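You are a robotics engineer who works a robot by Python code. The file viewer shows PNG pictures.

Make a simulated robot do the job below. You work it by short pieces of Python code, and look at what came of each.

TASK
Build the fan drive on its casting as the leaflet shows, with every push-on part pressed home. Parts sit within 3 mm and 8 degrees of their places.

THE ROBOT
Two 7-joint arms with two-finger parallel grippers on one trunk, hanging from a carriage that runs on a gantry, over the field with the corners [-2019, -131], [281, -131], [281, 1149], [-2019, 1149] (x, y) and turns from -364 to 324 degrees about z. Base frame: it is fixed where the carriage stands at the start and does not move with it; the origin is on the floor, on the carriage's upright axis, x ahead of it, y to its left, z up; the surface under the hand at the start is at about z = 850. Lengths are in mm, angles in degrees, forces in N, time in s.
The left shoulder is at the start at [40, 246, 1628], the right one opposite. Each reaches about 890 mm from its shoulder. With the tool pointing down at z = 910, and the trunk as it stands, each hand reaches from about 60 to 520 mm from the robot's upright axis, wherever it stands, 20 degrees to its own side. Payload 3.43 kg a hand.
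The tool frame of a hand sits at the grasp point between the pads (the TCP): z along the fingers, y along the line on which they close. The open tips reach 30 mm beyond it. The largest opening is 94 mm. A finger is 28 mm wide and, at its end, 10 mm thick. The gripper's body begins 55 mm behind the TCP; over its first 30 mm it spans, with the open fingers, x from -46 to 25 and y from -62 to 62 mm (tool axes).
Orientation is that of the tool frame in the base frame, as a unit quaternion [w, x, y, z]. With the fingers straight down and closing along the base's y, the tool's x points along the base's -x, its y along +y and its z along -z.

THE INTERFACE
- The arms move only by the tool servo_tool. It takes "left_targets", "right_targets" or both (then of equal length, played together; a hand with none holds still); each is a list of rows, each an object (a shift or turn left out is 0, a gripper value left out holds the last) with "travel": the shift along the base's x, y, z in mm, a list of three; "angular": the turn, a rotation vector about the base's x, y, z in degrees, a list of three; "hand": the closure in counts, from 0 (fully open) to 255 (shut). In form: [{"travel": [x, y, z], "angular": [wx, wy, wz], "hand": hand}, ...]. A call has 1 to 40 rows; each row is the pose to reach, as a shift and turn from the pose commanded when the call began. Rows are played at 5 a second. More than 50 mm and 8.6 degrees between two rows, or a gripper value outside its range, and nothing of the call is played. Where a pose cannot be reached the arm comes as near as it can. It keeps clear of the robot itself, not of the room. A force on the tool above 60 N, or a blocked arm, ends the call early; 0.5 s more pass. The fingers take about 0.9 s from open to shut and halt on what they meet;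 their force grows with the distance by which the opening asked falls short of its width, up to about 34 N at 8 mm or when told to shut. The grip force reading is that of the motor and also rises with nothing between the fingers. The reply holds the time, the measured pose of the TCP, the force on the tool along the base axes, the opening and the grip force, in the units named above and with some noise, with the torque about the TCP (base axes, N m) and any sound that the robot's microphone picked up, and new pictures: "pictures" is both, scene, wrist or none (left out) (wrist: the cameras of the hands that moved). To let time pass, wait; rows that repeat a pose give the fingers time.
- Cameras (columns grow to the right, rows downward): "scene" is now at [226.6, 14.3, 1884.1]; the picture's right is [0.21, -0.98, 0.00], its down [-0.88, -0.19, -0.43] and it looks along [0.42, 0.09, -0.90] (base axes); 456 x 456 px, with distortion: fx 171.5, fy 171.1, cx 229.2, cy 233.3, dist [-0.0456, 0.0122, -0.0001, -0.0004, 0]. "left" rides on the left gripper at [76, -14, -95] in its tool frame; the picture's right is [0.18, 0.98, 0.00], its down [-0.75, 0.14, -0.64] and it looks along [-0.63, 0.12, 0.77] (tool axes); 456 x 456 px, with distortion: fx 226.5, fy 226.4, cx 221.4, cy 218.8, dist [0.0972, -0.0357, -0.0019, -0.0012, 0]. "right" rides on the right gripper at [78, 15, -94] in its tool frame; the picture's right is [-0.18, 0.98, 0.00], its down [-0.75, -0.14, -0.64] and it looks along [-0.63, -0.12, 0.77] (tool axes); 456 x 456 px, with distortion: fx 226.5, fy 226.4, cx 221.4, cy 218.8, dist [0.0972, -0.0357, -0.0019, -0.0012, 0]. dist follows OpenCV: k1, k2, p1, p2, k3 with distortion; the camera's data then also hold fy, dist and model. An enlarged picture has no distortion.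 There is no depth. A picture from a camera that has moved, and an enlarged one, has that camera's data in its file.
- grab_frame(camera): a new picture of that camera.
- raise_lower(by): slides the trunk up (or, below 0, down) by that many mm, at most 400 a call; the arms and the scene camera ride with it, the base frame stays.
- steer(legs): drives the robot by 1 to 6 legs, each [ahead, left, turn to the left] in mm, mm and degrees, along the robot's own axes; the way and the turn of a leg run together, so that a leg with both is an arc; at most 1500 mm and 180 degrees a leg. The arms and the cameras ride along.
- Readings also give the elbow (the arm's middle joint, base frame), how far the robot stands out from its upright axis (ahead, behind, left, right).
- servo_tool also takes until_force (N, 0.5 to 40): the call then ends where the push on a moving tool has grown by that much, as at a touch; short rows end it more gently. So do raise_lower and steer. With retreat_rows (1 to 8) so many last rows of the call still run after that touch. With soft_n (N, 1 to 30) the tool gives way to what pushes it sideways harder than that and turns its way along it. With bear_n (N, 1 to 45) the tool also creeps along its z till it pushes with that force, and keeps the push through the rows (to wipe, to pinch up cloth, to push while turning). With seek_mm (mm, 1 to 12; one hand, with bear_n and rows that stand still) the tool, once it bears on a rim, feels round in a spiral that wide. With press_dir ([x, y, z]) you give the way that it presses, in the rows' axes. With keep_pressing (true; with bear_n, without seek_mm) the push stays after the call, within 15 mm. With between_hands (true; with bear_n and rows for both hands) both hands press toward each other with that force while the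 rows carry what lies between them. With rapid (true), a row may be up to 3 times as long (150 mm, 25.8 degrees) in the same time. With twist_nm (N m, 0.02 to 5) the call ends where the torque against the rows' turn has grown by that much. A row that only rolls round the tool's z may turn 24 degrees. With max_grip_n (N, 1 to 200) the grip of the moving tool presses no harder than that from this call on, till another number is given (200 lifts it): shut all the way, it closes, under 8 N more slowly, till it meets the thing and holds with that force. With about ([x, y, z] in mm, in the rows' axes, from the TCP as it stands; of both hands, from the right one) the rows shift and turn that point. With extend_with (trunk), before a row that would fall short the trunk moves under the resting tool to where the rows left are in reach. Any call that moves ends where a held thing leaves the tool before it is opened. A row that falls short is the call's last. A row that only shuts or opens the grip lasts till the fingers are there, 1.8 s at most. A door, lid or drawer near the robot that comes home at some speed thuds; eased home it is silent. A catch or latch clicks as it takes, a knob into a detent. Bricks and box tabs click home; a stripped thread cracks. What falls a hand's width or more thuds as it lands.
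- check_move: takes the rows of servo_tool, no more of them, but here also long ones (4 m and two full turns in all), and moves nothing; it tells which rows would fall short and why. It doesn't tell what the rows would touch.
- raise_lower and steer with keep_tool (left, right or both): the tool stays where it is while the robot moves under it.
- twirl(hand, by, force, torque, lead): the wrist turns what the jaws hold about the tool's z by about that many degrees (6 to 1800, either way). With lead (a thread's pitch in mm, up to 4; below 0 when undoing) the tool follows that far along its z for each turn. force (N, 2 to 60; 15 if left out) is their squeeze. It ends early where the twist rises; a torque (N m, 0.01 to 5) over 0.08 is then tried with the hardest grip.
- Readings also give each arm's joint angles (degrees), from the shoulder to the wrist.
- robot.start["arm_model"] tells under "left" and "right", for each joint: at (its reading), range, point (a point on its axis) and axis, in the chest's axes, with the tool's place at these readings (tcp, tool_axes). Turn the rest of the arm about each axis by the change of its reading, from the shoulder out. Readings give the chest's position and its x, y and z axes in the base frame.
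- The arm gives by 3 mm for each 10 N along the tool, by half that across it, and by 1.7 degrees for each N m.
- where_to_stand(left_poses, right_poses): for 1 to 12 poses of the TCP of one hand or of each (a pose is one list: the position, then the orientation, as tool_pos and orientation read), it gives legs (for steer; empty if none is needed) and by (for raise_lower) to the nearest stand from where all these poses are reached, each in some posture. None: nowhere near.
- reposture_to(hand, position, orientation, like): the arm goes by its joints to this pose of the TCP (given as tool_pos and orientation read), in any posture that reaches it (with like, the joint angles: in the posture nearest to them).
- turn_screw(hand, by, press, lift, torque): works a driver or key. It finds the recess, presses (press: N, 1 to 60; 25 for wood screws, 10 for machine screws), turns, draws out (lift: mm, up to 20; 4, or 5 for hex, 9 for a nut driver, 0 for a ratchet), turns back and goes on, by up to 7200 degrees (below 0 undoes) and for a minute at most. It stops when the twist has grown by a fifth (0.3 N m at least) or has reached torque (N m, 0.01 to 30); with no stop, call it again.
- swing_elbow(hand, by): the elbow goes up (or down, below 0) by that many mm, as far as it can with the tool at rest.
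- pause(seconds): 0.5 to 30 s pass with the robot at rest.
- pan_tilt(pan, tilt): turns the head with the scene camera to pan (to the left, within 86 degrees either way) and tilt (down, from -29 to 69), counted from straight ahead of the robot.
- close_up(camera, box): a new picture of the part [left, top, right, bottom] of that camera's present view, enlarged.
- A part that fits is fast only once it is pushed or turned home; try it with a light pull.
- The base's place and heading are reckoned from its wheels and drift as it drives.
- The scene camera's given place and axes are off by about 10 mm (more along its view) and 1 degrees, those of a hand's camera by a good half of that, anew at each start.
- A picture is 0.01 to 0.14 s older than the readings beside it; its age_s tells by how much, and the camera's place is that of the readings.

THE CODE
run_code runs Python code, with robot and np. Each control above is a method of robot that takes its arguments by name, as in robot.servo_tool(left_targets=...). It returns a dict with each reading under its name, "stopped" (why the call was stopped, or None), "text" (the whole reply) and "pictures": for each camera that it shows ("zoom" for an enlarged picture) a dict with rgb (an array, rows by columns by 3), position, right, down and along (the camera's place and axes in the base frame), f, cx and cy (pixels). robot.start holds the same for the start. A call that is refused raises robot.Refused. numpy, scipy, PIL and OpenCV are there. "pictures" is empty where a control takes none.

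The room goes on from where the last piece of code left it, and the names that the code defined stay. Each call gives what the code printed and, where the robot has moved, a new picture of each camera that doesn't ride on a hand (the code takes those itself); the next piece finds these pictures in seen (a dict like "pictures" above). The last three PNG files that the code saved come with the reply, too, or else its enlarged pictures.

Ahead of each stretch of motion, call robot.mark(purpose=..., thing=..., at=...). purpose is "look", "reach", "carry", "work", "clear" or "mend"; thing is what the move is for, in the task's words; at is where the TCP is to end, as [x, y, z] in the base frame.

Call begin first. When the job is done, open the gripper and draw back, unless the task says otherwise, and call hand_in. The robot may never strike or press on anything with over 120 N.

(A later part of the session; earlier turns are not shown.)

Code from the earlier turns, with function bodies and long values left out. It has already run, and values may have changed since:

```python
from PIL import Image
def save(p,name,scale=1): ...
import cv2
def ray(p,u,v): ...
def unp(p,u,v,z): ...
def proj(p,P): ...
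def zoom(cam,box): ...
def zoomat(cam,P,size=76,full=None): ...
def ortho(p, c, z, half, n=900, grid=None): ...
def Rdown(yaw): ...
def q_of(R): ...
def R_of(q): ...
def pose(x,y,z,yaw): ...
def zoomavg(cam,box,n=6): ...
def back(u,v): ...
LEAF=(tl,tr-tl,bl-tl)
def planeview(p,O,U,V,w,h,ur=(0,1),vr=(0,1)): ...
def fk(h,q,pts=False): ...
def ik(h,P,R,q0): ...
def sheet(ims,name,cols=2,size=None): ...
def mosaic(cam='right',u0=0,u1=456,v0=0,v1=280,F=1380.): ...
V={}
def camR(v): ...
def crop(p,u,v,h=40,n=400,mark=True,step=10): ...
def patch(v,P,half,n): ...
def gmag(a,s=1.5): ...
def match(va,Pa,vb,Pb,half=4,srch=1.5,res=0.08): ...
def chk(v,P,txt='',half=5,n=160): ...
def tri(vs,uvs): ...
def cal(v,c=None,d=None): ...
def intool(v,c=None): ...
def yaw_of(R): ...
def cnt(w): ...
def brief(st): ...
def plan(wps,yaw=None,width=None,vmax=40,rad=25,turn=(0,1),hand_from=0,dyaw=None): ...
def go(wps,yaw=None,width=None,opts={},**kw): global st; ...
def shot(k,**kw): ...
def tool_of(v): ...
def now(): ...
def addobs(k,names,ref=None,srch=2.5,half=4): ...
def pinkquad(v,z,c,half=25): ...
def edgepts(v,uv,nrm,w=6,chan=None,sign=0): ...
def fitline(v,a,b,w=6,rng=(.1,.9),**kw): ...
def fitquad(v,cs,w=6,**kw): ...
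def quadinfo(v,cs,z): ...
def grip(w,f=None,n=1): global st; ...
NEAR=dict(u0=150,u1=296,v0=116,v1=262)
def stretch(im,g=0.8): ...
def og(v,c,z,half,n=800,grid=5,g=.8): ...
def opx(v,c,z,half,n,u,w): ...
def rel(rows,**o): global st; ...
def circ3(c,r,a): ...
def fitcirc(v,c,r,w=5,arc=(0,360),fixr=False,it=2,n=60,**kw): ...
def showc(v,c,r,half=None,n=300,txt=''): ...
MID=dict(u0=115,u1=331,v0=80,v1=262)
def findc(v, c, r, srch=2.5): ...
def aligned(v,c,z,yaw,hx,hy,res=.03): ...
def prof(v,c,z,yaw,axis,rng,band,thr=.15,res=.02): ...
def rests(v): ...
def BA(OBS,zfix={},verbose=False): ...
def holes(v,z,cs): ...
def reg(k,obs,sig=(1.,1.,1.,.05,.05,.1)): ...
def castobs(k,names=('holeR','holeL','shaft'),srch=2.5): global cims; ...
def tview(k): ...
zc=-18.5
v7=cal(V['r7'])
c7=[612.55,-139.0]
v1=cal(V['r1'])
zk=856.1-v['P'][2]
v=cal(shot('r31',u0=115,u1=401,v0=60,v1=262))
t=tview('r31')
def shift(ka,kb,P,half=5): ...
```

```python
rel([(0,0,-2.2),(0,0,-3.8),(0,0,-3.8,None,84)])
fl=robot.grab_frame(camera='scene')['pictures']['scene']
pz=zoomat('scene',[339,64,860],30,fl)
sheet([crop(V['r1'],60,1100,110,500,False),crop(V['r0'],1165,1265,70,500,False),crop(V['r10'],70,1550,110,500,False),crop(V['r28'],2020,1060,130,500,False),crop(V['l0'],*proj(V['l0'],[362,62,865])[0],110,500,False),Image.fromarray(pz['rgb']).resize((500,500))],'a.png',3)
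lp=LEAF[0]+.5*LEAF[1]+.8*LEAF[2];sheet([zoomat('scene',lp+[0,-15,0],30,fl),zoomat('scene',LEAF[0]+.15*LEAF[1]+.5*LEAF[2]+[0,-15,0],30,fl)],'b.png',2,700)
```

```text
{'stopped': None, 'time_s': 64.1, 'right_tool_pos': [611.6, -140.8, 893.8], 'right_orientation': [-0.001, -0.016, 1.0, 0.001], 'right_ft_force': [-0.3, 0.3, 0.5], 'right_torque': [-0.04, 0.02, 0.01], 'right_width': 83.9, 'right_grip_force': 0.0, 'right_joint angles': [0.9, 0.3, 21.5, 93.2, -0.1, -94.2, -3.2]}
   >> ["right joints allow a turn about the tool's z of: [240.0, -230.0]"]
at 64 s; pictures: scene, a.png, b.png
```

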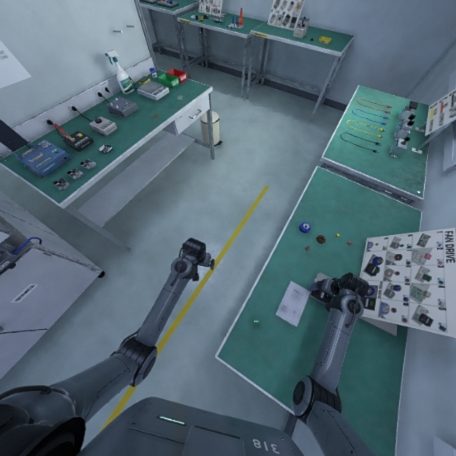

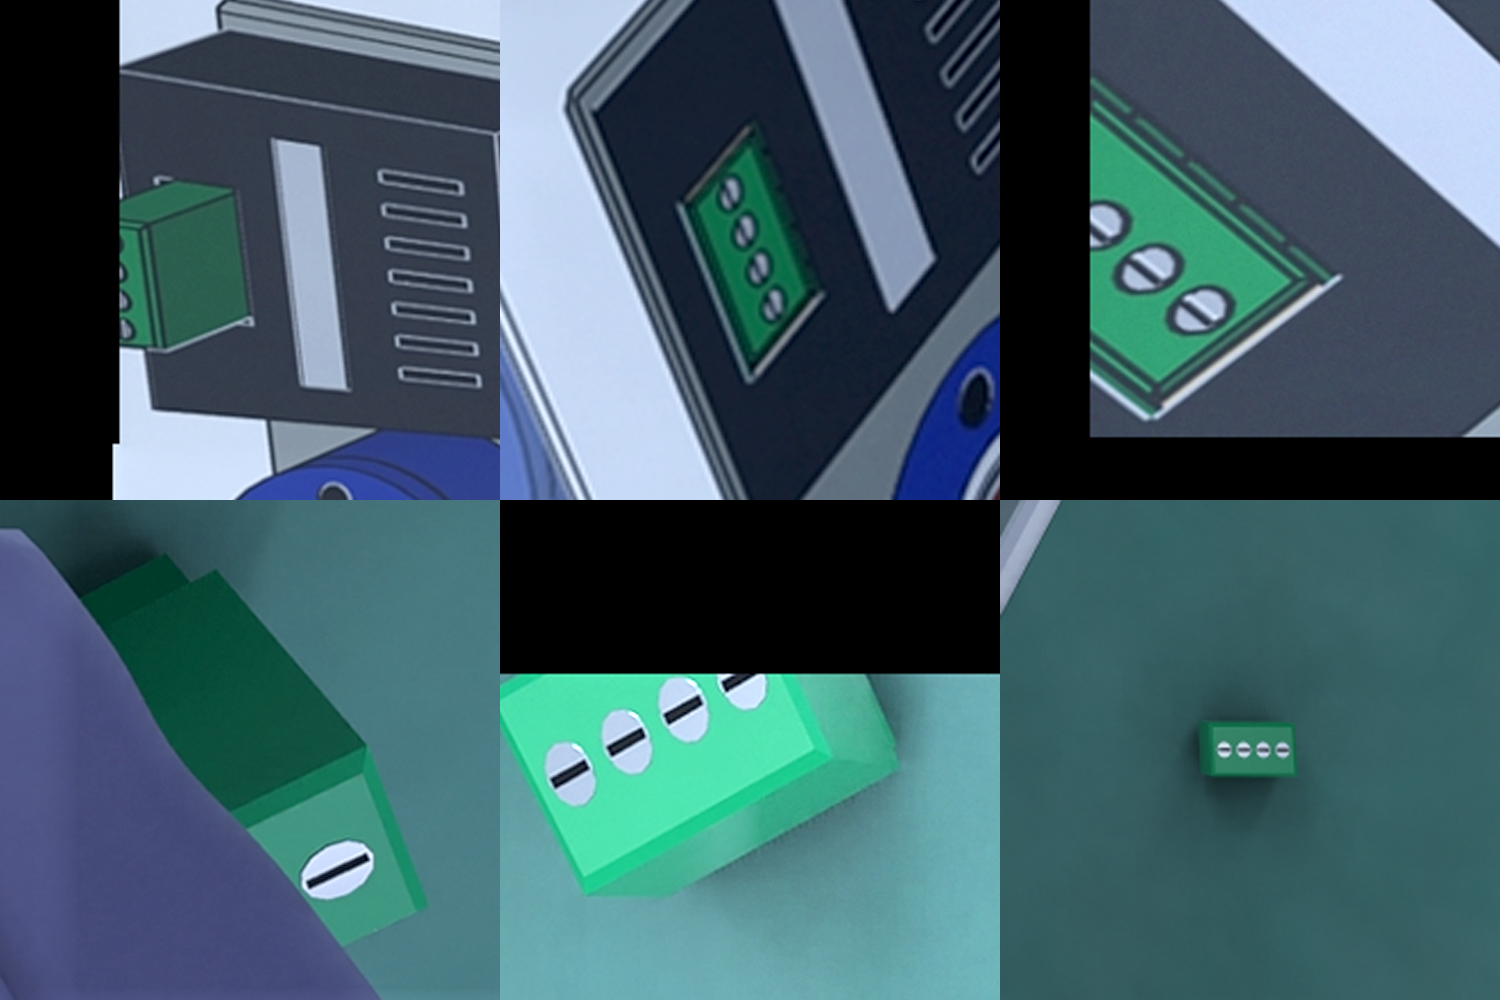

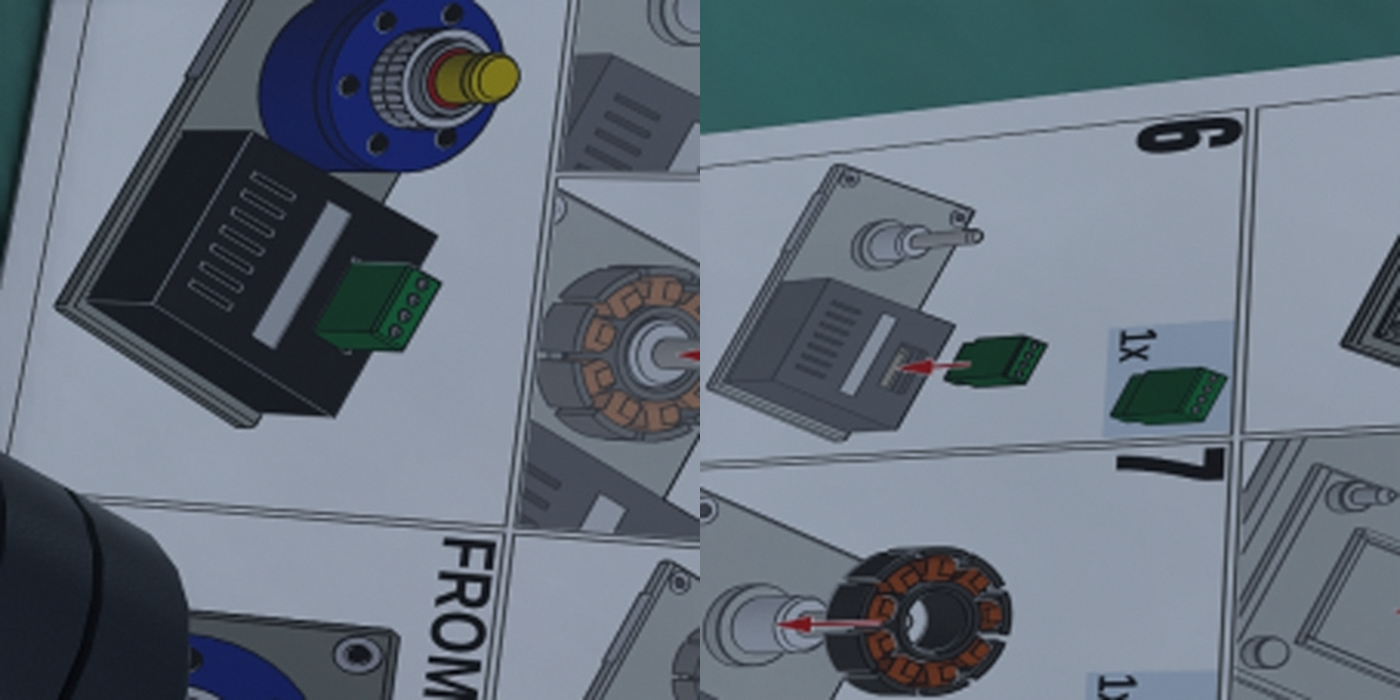

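```python
v=cal(V['r28']);cv=lambda x,y:(1890+x*.521,930+(y-500)*.521)
print('tongue',unp(v,*cv(164,555),850))
for zz in [858,860]: print('bb',unp(v,*cv(217,571),zz))
for zz in [876,879,882]: print('top',unp(v,*cv(366,746),zz),'screw',unp(v,*cv(337,869),zz+1))
robot.mark(purpose='reach',thing='plug',at=[357,60,900])
go([[612,-141,938],[357,60,938],[357,60,921]],-58,36,turn=(.1,.9),hand_from=.15,rad=20)
v=cal(shot('r32',**MID));save(v,'a.png',.7);og(v,[357,60],880,22,800,2).save('b.png')
```

```text
tongue [351.37  68.54 850.  ]
bb [348.16  67.65 858.  ]
bb [347.04  66.57 860.  ]
top [348.61  68.11 876.  ] screw [355.46  68.18 877.  ]
top [346.65  66.24 879.  ] screw [353.3   66.29 880.  ]
top [344.69  64.37 882.  ] screw [351.14  64.4  883.  ]
{'stopped': None, 'time_s': 66.9, 'right_tool_pos': [355.0, 60.6, 921.9], 'right_orientation': [-0.002, 0.487, 0.874, -0.001], 'right_ft_force': [-0.3, 0.1, 0.3], 'right_torque': [0.03, 0.01, 0.0], 'right_width': 36.7, 'right_grip_force': 0.2, 'right_joint angles': [-18.1, 19.4, -40.5, 121.3, 24.4, -95.8, 98.1]}
   >> ["right joints allow a turn about the tool's z of: [100.0, -280.0]"]
r32 tool [355.52  60.24 922.04] yaw -58.25 tilt [-0.21 -0.1 ]
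at 67 s; pictures: scene, a.png, b.png
```

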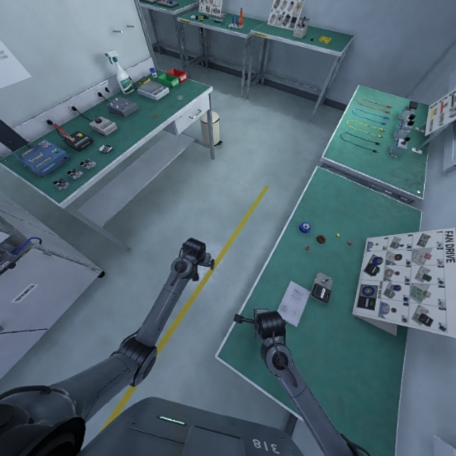

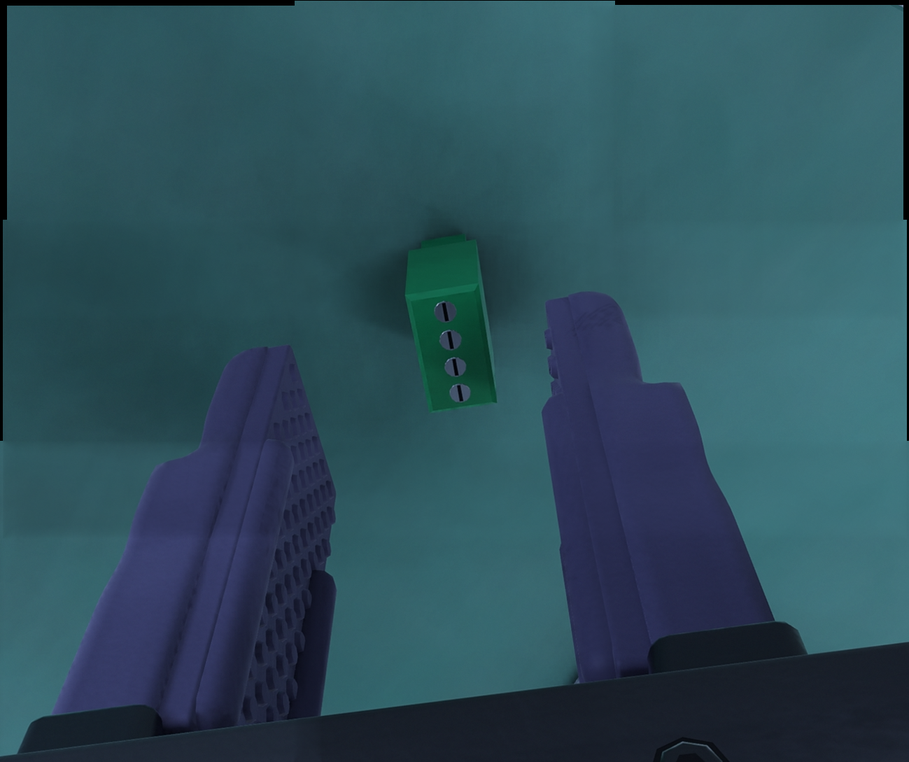

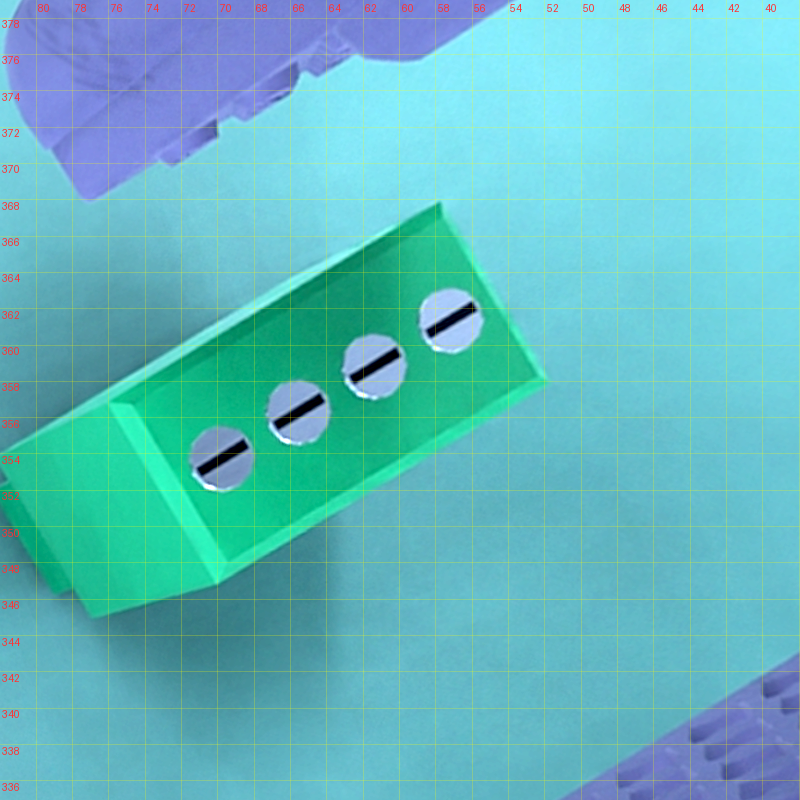

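```python
rel([(2.6,1.6,-7,-.2,24),(2.8,1.6,-17,-.2,24),(2.8,1.6,-25.7,-.2,24)])
def screws(k,z,c=(0,0)):
    t=tview(k);a,X,Y=aligned(t,c,z,0,16,8,.04);m=((a[...,2].astype(int)-a[...,1])>5)&(a[...,1]>45)&(a[...,1].astype(float)>.72*a[...,2])
    m=cv2.morphologyEx(m.astype(np.uint8),cv2.MORPH_CLOSE,np.ones((1,25),np.uint8));n,lab,s,ce=cv2.connectedComponentsWithStats(m)
    P=sorted([[c[0]+16-(s[i,1]+s[i,3]/2-.5)*.04,c[1]+8-(s[i,0]+s[i,2]/2-.5)*.04] for i in range(1,n) if 70<s[i,2]<110 and 70<s[i,3]<110]);P=np.array(P);print(P)
    if len(P)==4:
        sc=15/np.linalg.norm(P[3]-P[0]);C=t['position']+sc*(np.r_[P.mean(0),z]-t['position']);print('centre',C,'ang',np.degrees(np.arctan2(*(P[3]-P[0])[::-1])))
    return a
v=cal(shot('r33',**NEAR));save(v,'a.png');a=screws('r33',876.6-v['P'][2])
```

```text
{'stopped': None, 'time_s': 67.9, 'right_tool_pos': [359.4, 61.7, 896.9], 'right_orientation': [-0.002, 0.487, 0.874, -0.001], 'right_ft_force': [0.0, -0.7, -0.1], 'right_torque': [0.01, 0.01, -0.04], 'right_width': 23.8, 'right_grip_force': 0.0, 'right_joint angles': [-19.1, 16.6, -38.2, 116.7, 24.4, -91.9, 95.1]}
   >> ["right joints allow a turn about the tool's z of: [110.0, -330.0]"]
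r33 tool [360.15  62.03 897.36] yaw -58.29 tilt [-0.22 -0.04]
[[-8.02 -0.94]
 [-2.92 -1.1 ]
 [ 2.12 -1.18]
 [ 7.16 -1.24]]
centre [ -1.3   -0.91 -19.27] ang -1.1321802751313006
at 68 s; pictures: scene, a.png
```

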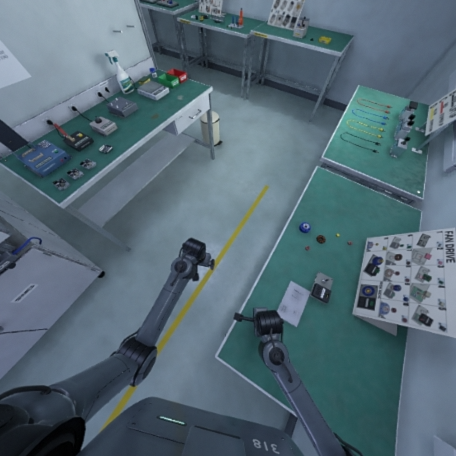

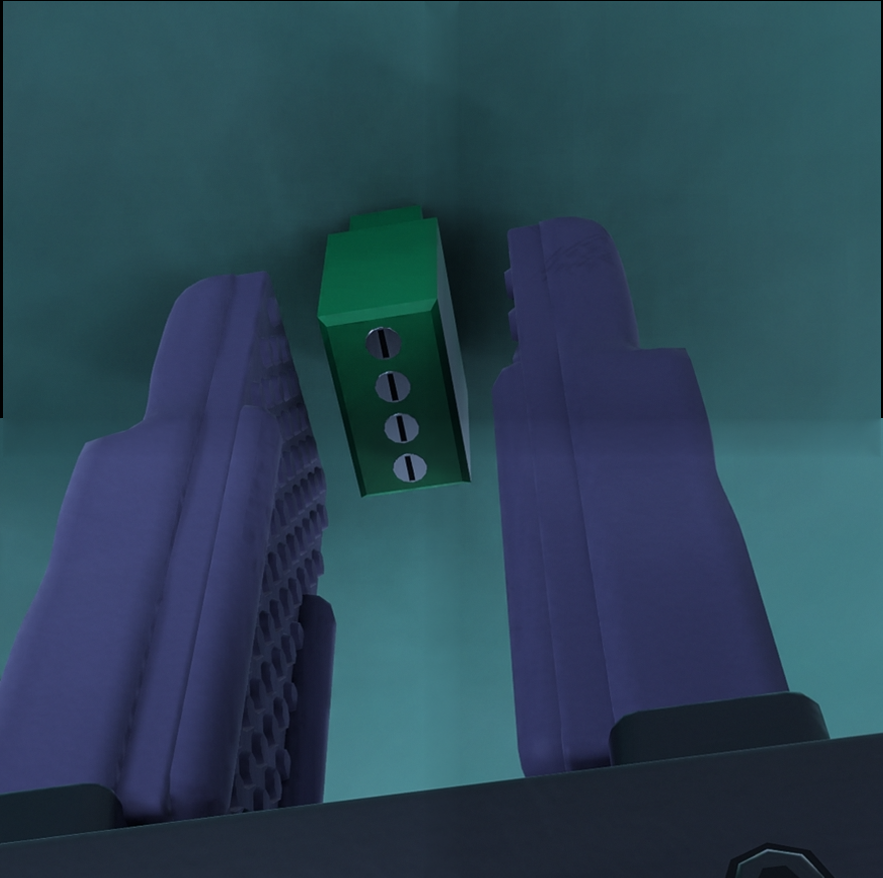

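```python
rel([(-1.5,.2,0,-.6,0),(-1.5,.2,0,-.6,0)],max_grip_n=32)
v=cal(shot('r34',**NEAR));a=screws('r34',-20)
t=tview('r34');print(prof(t,[0,0],-20,0,'x',(-28,14),(2.2,3.2),.1));print(prof(t,[0,0],-20,0,'y',(-8,8),(-12.5,-11.8),.1))
t=tview('r30')
print('win x',prof(t,[0,0],-18.5,0,'x',(-16,16),(-26,-23),.15));print('win y',prof(t,[0,0],-18.5,0,'y',(-34,8),(-11,-10),.1))
print('label x',prof(t,[0,0],-18.5,0,'x',(-26,26),(-6.5,-6),.3))
sheet([stretch(Image.fromarray(aligned(t,[0,-22],zz,0,18,12,.04)[0]),.6) for zz in [-18.5,-23,-30.5]],'a.png',3)
t=tview('r15');sheet([stretch(Image.fromarray(aligned(t,[-22,0],zz,90,18,12,.04)[0]),.6) for zz in [-29.07,-21,-20]],'b.png',3)
```

```text
{'stopped': None, 'time_s': 68.6, 'right_tool_pos': [359.3, 61.8, 896.9], 'right_orientation': [-0.002, 0.492, 0.871, -0.001], 'right_ft_force': [-0.4, -0.4, 0.8], 'right_torque': [0.04, 0.0, -0.02], 'right_width': 11.1, 'right_grip_force': 34.1, 'right_joint angles': [-19.1, 16.7, -38.3, 116.7, 24.6, -91.9, 95.5]}
   >> ["right joints allow a turn about the tool's z of: [110.0, -330.0]"]
r34 tool [359.63  61.26 896.76] yaw -58.92 tilt [-0.25 -0.05]
[[-3.18  0.14]
 [ 1.88 -0.3 ]]
[(-21.78, 22), (-20.32, 9), (-12.18, 14), (-11.16, 9), (-10.94, -90), (-10.72, 10), (-3.4, 26), (-3.08, 12), (-2.88, 14), (-2.64, 16), (-2.4, 13)]
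[(-6.98, -8), (-6.7, -15), (-6.26, -13), (-6.0, -11), (-5.78, -24), (-5.58, 33), (-5.38, -6), (-5.16, 5), (-4.98, 6), (-3.92, 5), (-3.4, 4), (-3.16, 4), (-1.72, 4), (-0.42, -3), (1.2, -4), (1.42, 3), (3.28, -5), (3.5, -3), (3.82, -3), (4.1, -4), (5.14, -4), (5.32, -4), (5.7, 25), (6.24, 19), (6.52, -3), (7.28, -3)]
win x [(-11.64, 22), (6.3, 44), (6.54, -20), (6.86, -10), (7.82, -64), (8.76, -60), (10.58, 41), (12.34, 51)]
win y [(-26.96, 102), (-24.82, -83), (-16.08, 30), (-15.88, -40), (-7.42, 267), (-7.22, -36), (-4.56, -129), (-4.06, 46), (-2.5, 56), (-1.78, -259), (-1.3, 258), (-1.08, -35), (1.46, 32), (1.64, -255)]
label x [(-21.58, 314), (22.66, -172)]
at 69 s; pictures: scene, a.png, b.png
```

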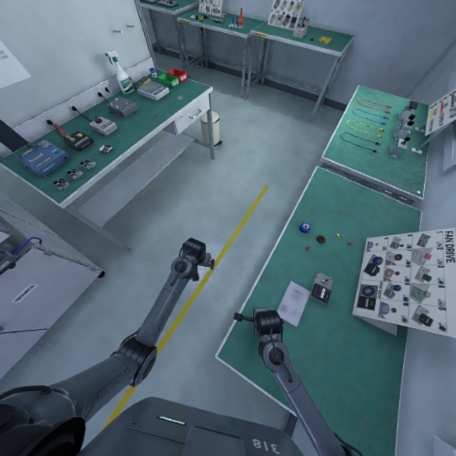

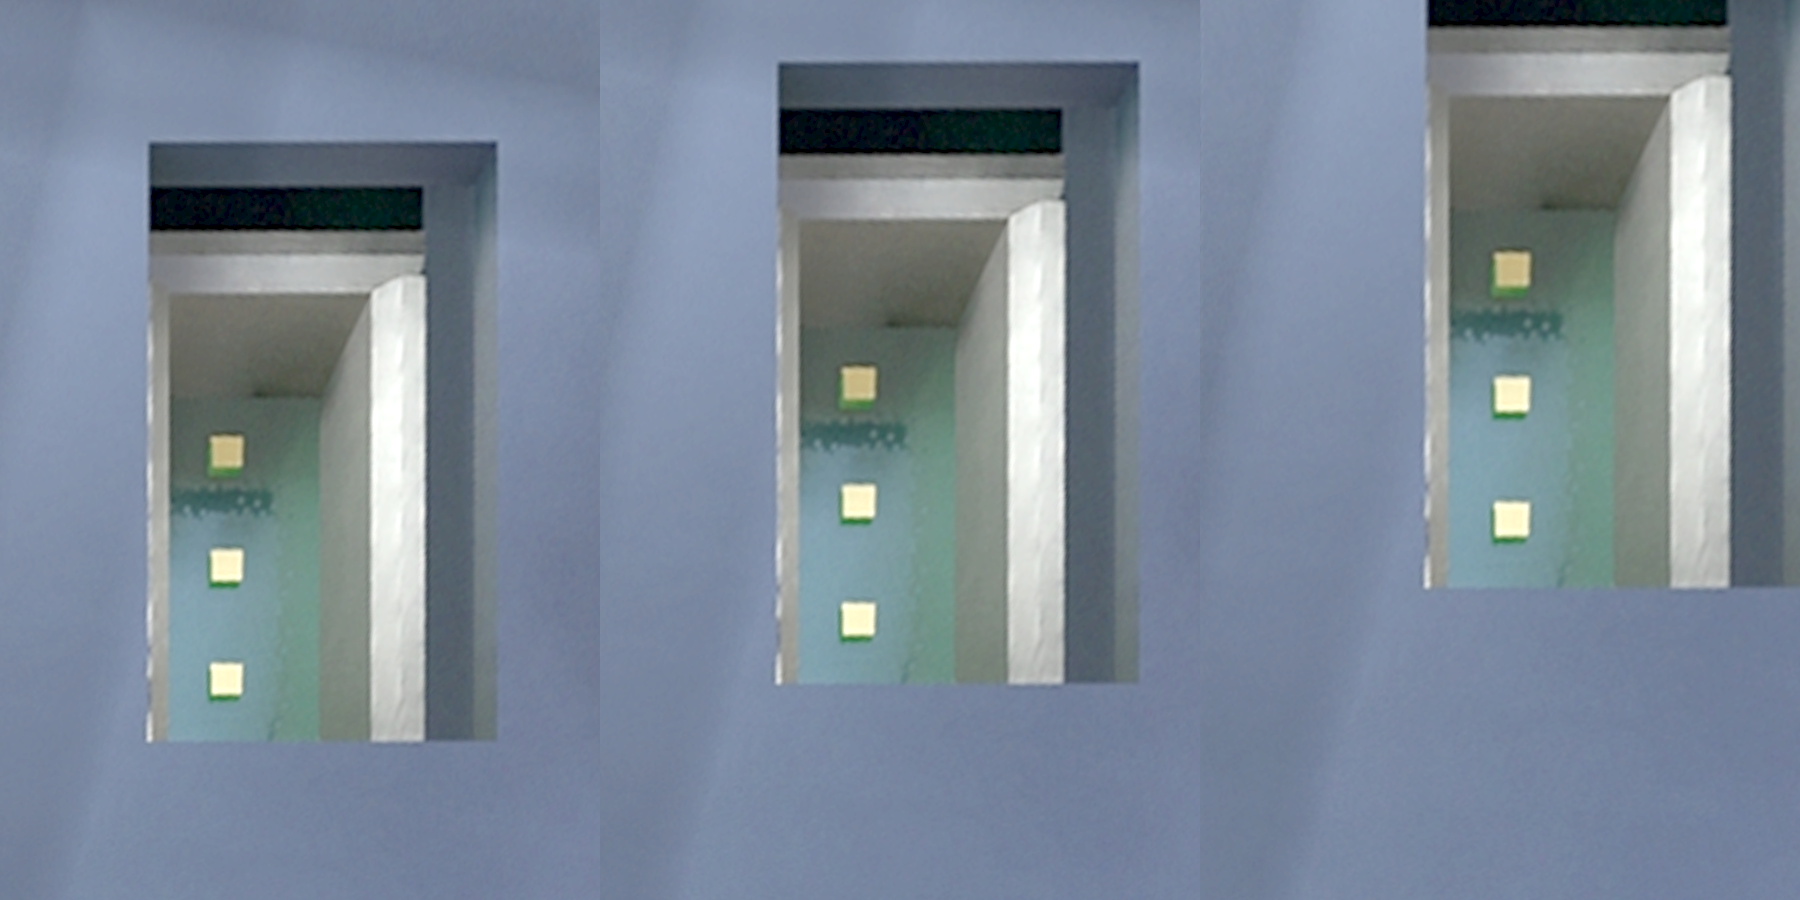

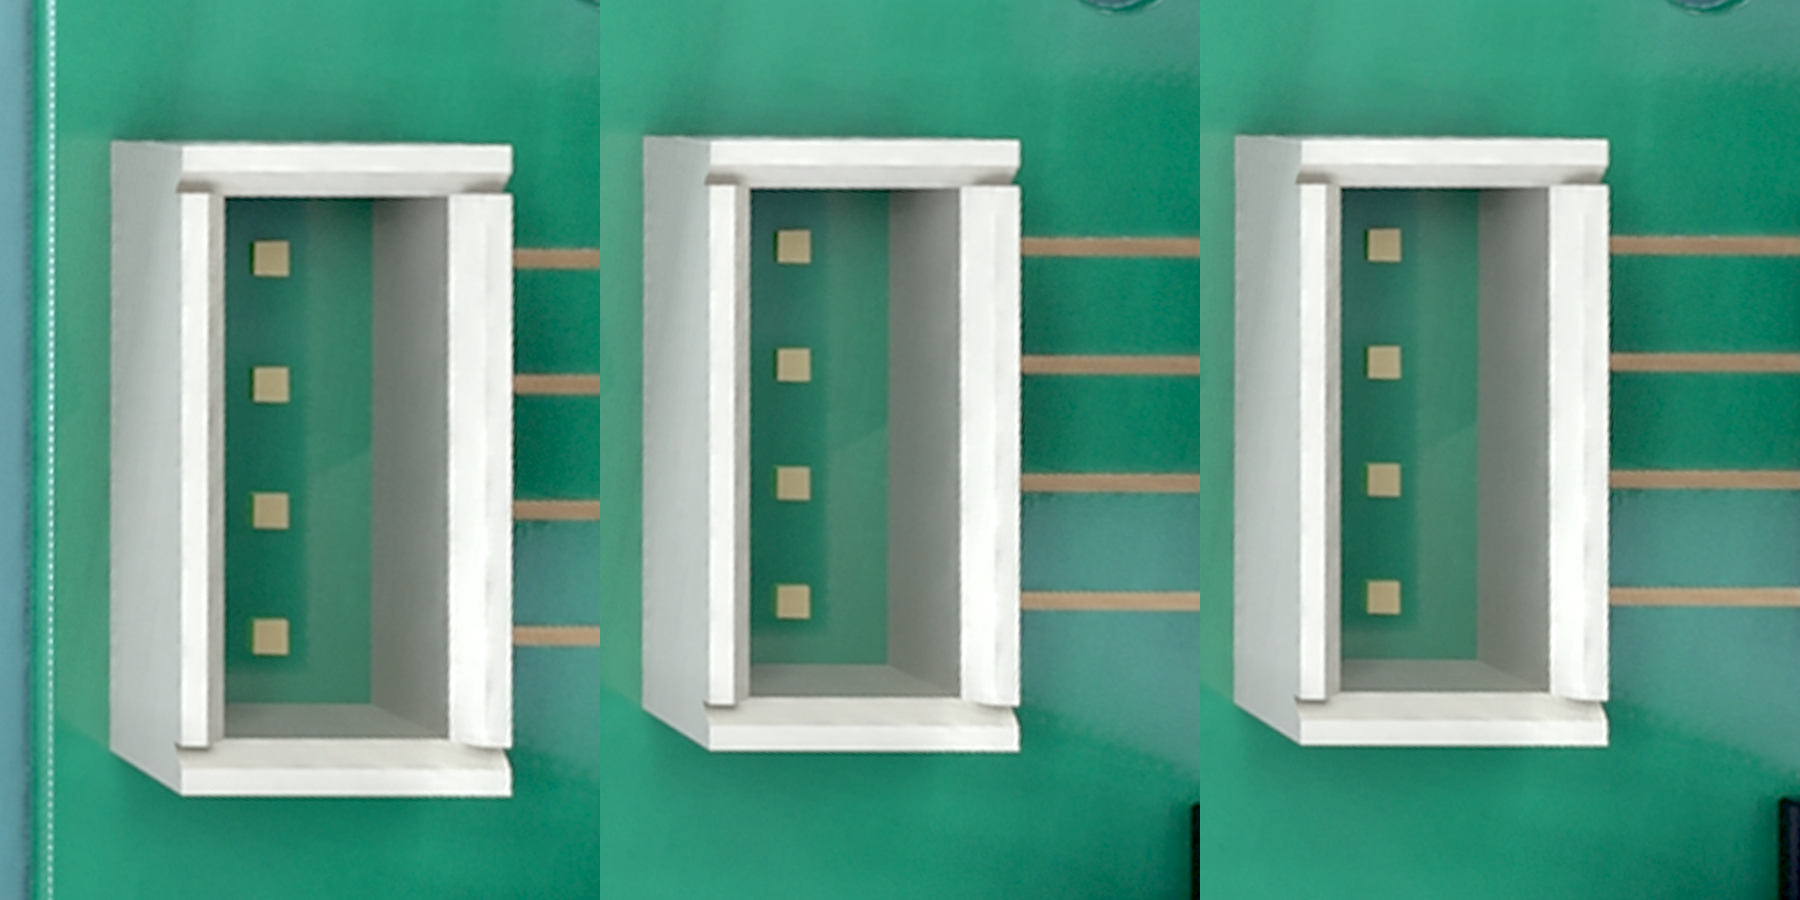

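```python
robot.mark(purpose='carry',thing='plug',at=[613,-164,910])
go([[359.5,61.5,940],[613,-164,940],[613,-164,927]],1.9,turn=(.05,.85),rad=25)
v=cal(shot('r35',u0=115,u1=401,v0=60,v1=262));save(v,'a.png',.7)
t=tview('r35');zc=876.3-v['P'][2]
sheet([stretch(Image.fromarray(aligned(t,[-8,0],zz,0,24,12,.05)[0]),.6) for zz in [-20,-46.8,zc]],'b.png',3)
print('plug top',prof(t,[0,0],-20,0,'x',(-28,14),(1.,1.2),.1))
print('cover y',prof(t,[0,0],zc,0,'y',(-18,65),(-27,-24),.2));print('cover x',prof(t,[0,0],zc,0,'x',(-32,-9),(-3,3),.1),prof(t,[0,0],zc,0,'x',(-32,32),(54,57),.2))
```

```text
{'stopped': None, 'time_s': 72.0, 'right_tool_pos': [611.0, -165.4, 925.7], 'right_orientation': [-0.002, -0.018, 1.0, -0.001], 'right_ft_force': [0.5, -0.6, -0.3], 'right_torque': [-0.01, -0.01, -0.01], 'right_width': 11.0, 'right_grip_force': 33.5, 'right_joint angles': [3.2, -1.9, 31.3, 97.3, -19.8, -99.8, 6.4]}
   >> ["right joints allow a turn about the tool's z of: [230.0, -220.0]"]
r35 tool [ 611.22 -165.27  926.03] yaw 2.01 tilt [-0.24 -0.09]
plug top [(-22.32, 27), (-21.7, 48), (-20.26, 22), (-12.08, -17), (-10.84, -73), (-9.78, 24), (-9.56, -13), (-6.5, -28), (-4.54, 29), (-1.48, -61), (0.4, 81), (0.66, -15), (0.86, -10)]
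cover y [(60.0, 140)]
cover x [(-9.86, -18), (-9.1, 62)] [(-26.82, 87), (31.26, 110)]
at 72 s; pictures: scene, a.png, b.png
```

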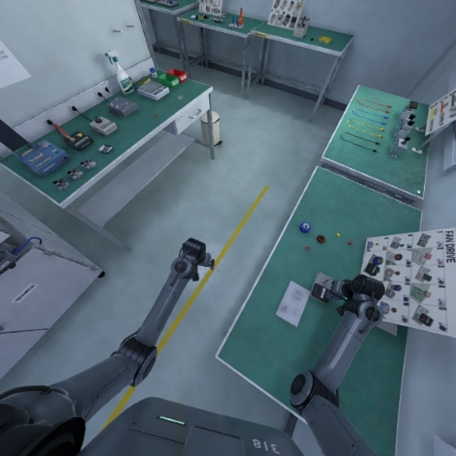

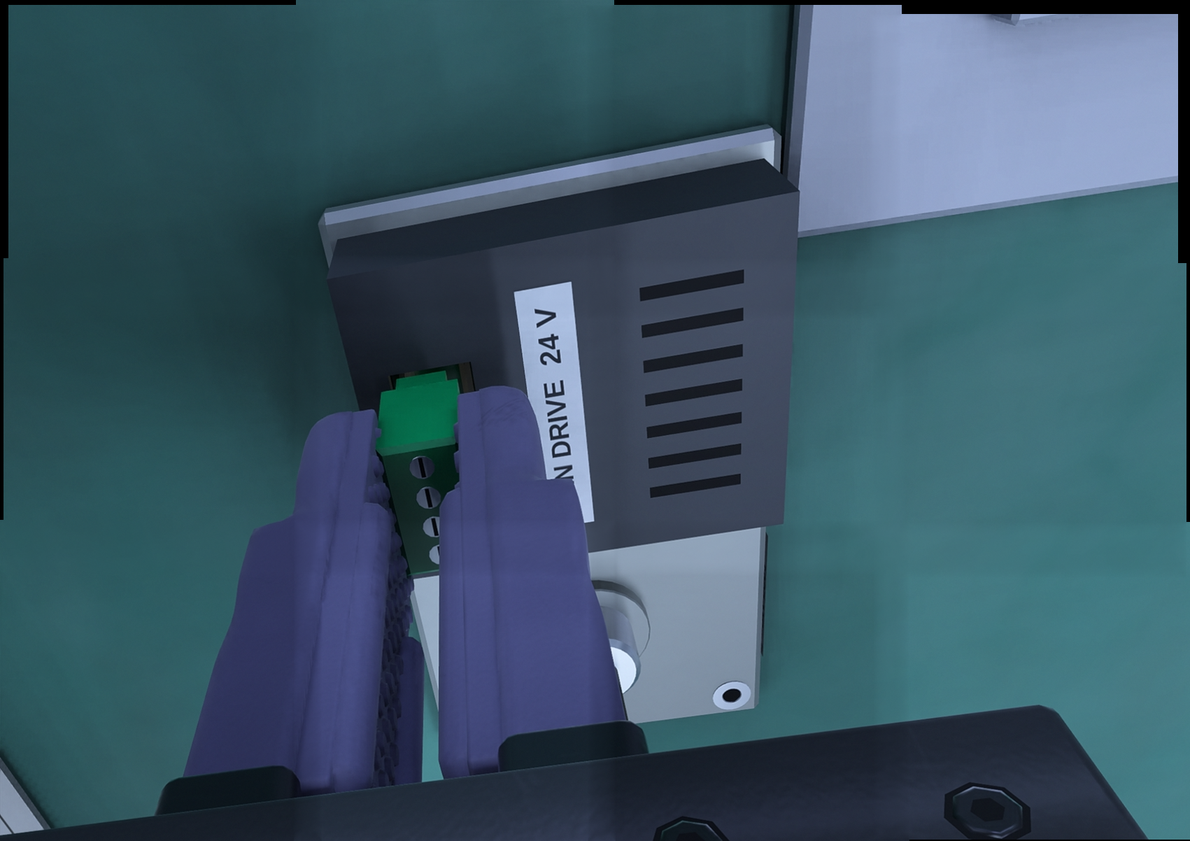

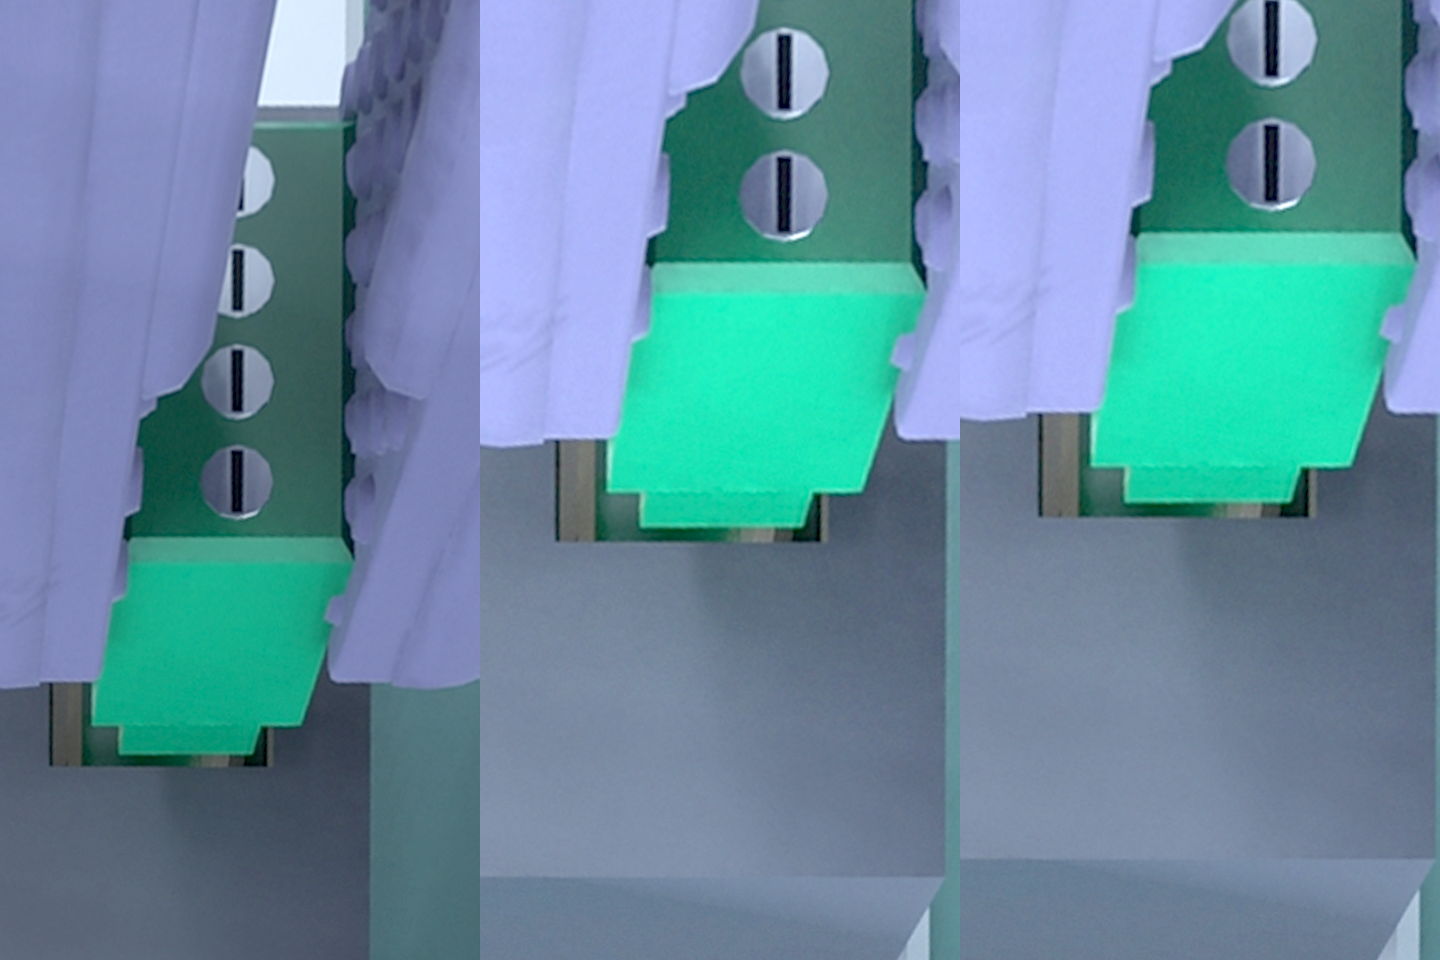

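```python
rel([(2.5,1.5,-1),(2.5,1.5,-6)])
def coverpos(k,zc,ys=(54,57)):
    t=tview(k);a=prof(t,[0,0],zc,0,'x',(-31,32),ys,.3);b=prof(t,[0,0],zc,0,'y',(56,62),(-20,20),.5);c=prof(t,[0,0],zc,0,'y',(-16,-10),(-27,-24),.3);print(a,b,c)
v=cal(shot('r36',u0=115,u1=401,v0=60,v1=262));save(v,'a.png',.7);coverpos('r36',876.3-v['P'][2])
```

```text
{'stopped': None, 'time_s': 72.8, 'right_tool_pos': [615.3, -162.1, 919.3], 'right_orientation': [-0.003, -0.016, 1.0, -0.001], 'right_ft_force': [0.4, -0.1, -0.1], 'right_torque': [-0.01, 0.0, 0.0], 'right_width': 11.0, 'right_grip_force': 34.0, 'right_joint angles': [3.3, -1.4, 30.6, 95.9, -19.6, -98.7, 7.0]}
   >> ["right joints allow a turn about the tool's z of: [230.0, -220.0]"]
r36 tool [ 615.64 -162.12  920.04] yaw 1.91 tilt [-0.25 -0.07]
[(-30.24, 84), (27.88, 31)] [(57.7, 16)] [(-14.24, -14)]
at 73 s; pictures: scene, a.png
```

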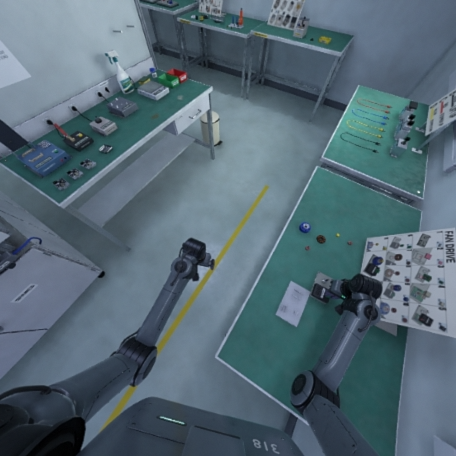

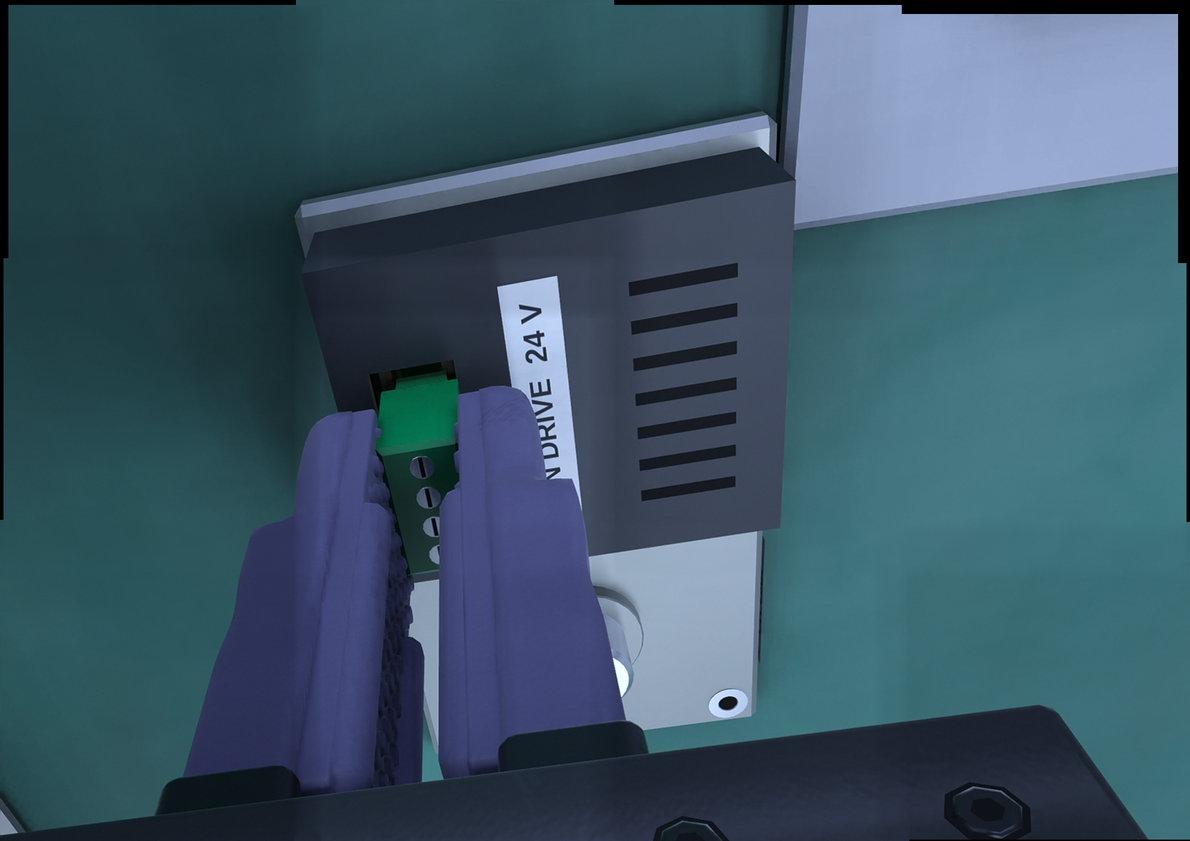

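```python
rel([(-.65,-.95,-h) for h in [.5,2.5,5,7.5,9.5,11,12.5,13.5,14.5]],until_force=6)
v=cal(shot('r37',u0=115,u1=401,v0=60,v1=262));save(v,'a.png',.7);coverpos('r37',876.3-v['P'][2])
print('plug top',prof(tview('r37'),[0,0],-20,0,'x',(-14,0),(1.,1.2),.3))
```

```text
{'stopped': "stopped in row 8 (right hand): the force on the tool changed by as much as was asked; the commanded pose now lies on the row's line, as far along as the tool got", 'time_s': 74.9, 'right_tool_pos': [614.6, -163.2, 911.2], 'right_orientation': [-0.003, -0.016, 1.0, 0.0], 'right_ft_force': [-1.0, -0.3, 1.1], 'right_torque': [0.07, -0.04, -0.02], 'right_width': 11.0, 'right_grip_force': 33.9, 'right_joint angles': [2.9, -1.1, 30.4, 94.6, -19.5, -97.3, 7.1]}
   >> ["right joints allow a turn about the tool's z of: [230.0, -220.0]", 'heard: snap', "stopped in row 8 (right hand): the force on the tool changed by as much as was asked; the commanded pose now lies on the row's line, as far along as the tool got"]
r37 tool [ 614.43 -163.54  911.7 ] yaw 1.89 tilt [-0.2   0.05]
[(-29.58, 88), (28.76, 43)] [(58.88, 18)] [(-13.32, -12)]
plug top [(-12.08, 29), (-10.84, -83), (-9.76, 78), (-9.52, -54), (-6.5, -39), (-4.54, 35), (-1.48, -62)]
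at 75 s; pictures: scene, a.png
```

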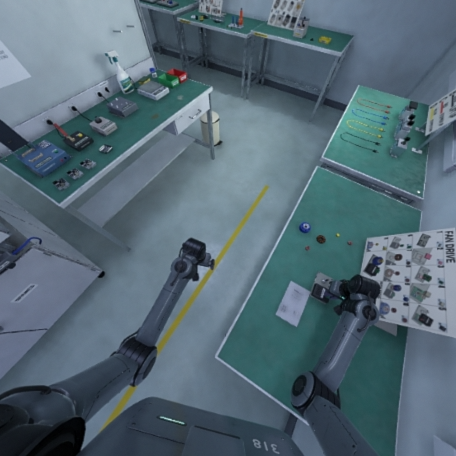

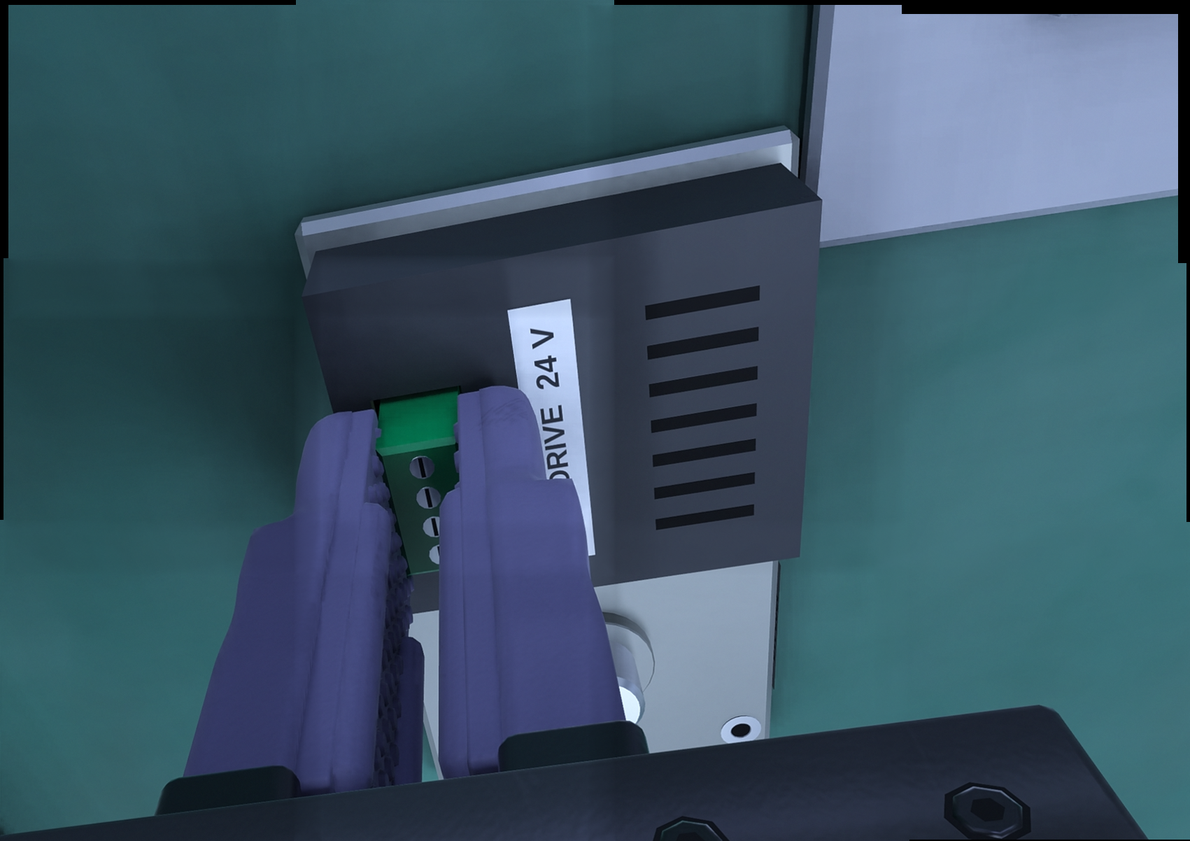

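```python
robot.mark(purpose='work',thing='plug',at=[614,-163.5,911])
rel([(.3,0,-2.5),(.6,0,-4.5),(.6,0,-4.5),(0,0,0),(0,0,2.4),(0,0,4.2),(0,0,4.2),(0,0,4.2)])
v=cal(shot('r38',u0=115,u1=401,v0=60,v1=262));save(v,'a.png',.7);coverpos('r38',876.3-911.7)
print('plug top',prof(tview('r38'),[0,0],-20,0,'x',(-14,0),(1.,1.2),.3))
print('tray',shift('r37','r38',[-17,65,-55.5],3),'hole',shift('r37','r38',[90,55,-55.3],5))
```

```text
{'stopped': None, 'time_s': 76.6, 'right_tool_pos': [613.8, -162.2, 914.6], 'right_orientation': [-0.003, -0.016, 1.0, -0.001], 'right_ft_force': [-0.6, -0.3, -1.9], 'right_torque': [-0.03, 0.03, 0.01], 'right_width': 11.0, 'right_grip_force': 34.0, 'right_joint angles': [2.9, -1.1, 30.2, 95.0, -19.3, -97.7, 7.2]}
   >> ['right_mean force: [0.22, -0.02, -2.31]', "right joints allow a turn about the tool's z of: [230.0, -220.0]"]
r38 tool [ 614.17 -162.44  914.89] yaw 1.91 tilt [-0.33 -0.05]
[(-29.74, 94), (27.72, 30)] [(58.36, 20)] [(-12.96, -15)]
plug top [(-10.84, -73), (-9.76, 78), (-9.52, -58), (-6.5, -30), (-4.56, 27), (-1.5, -58)]
tray (array([-0.48, -0.48]), 0.98) hole (array([-2.08, -0.56]), 0.75)
at 77 s; pictures: scene, a.png
```

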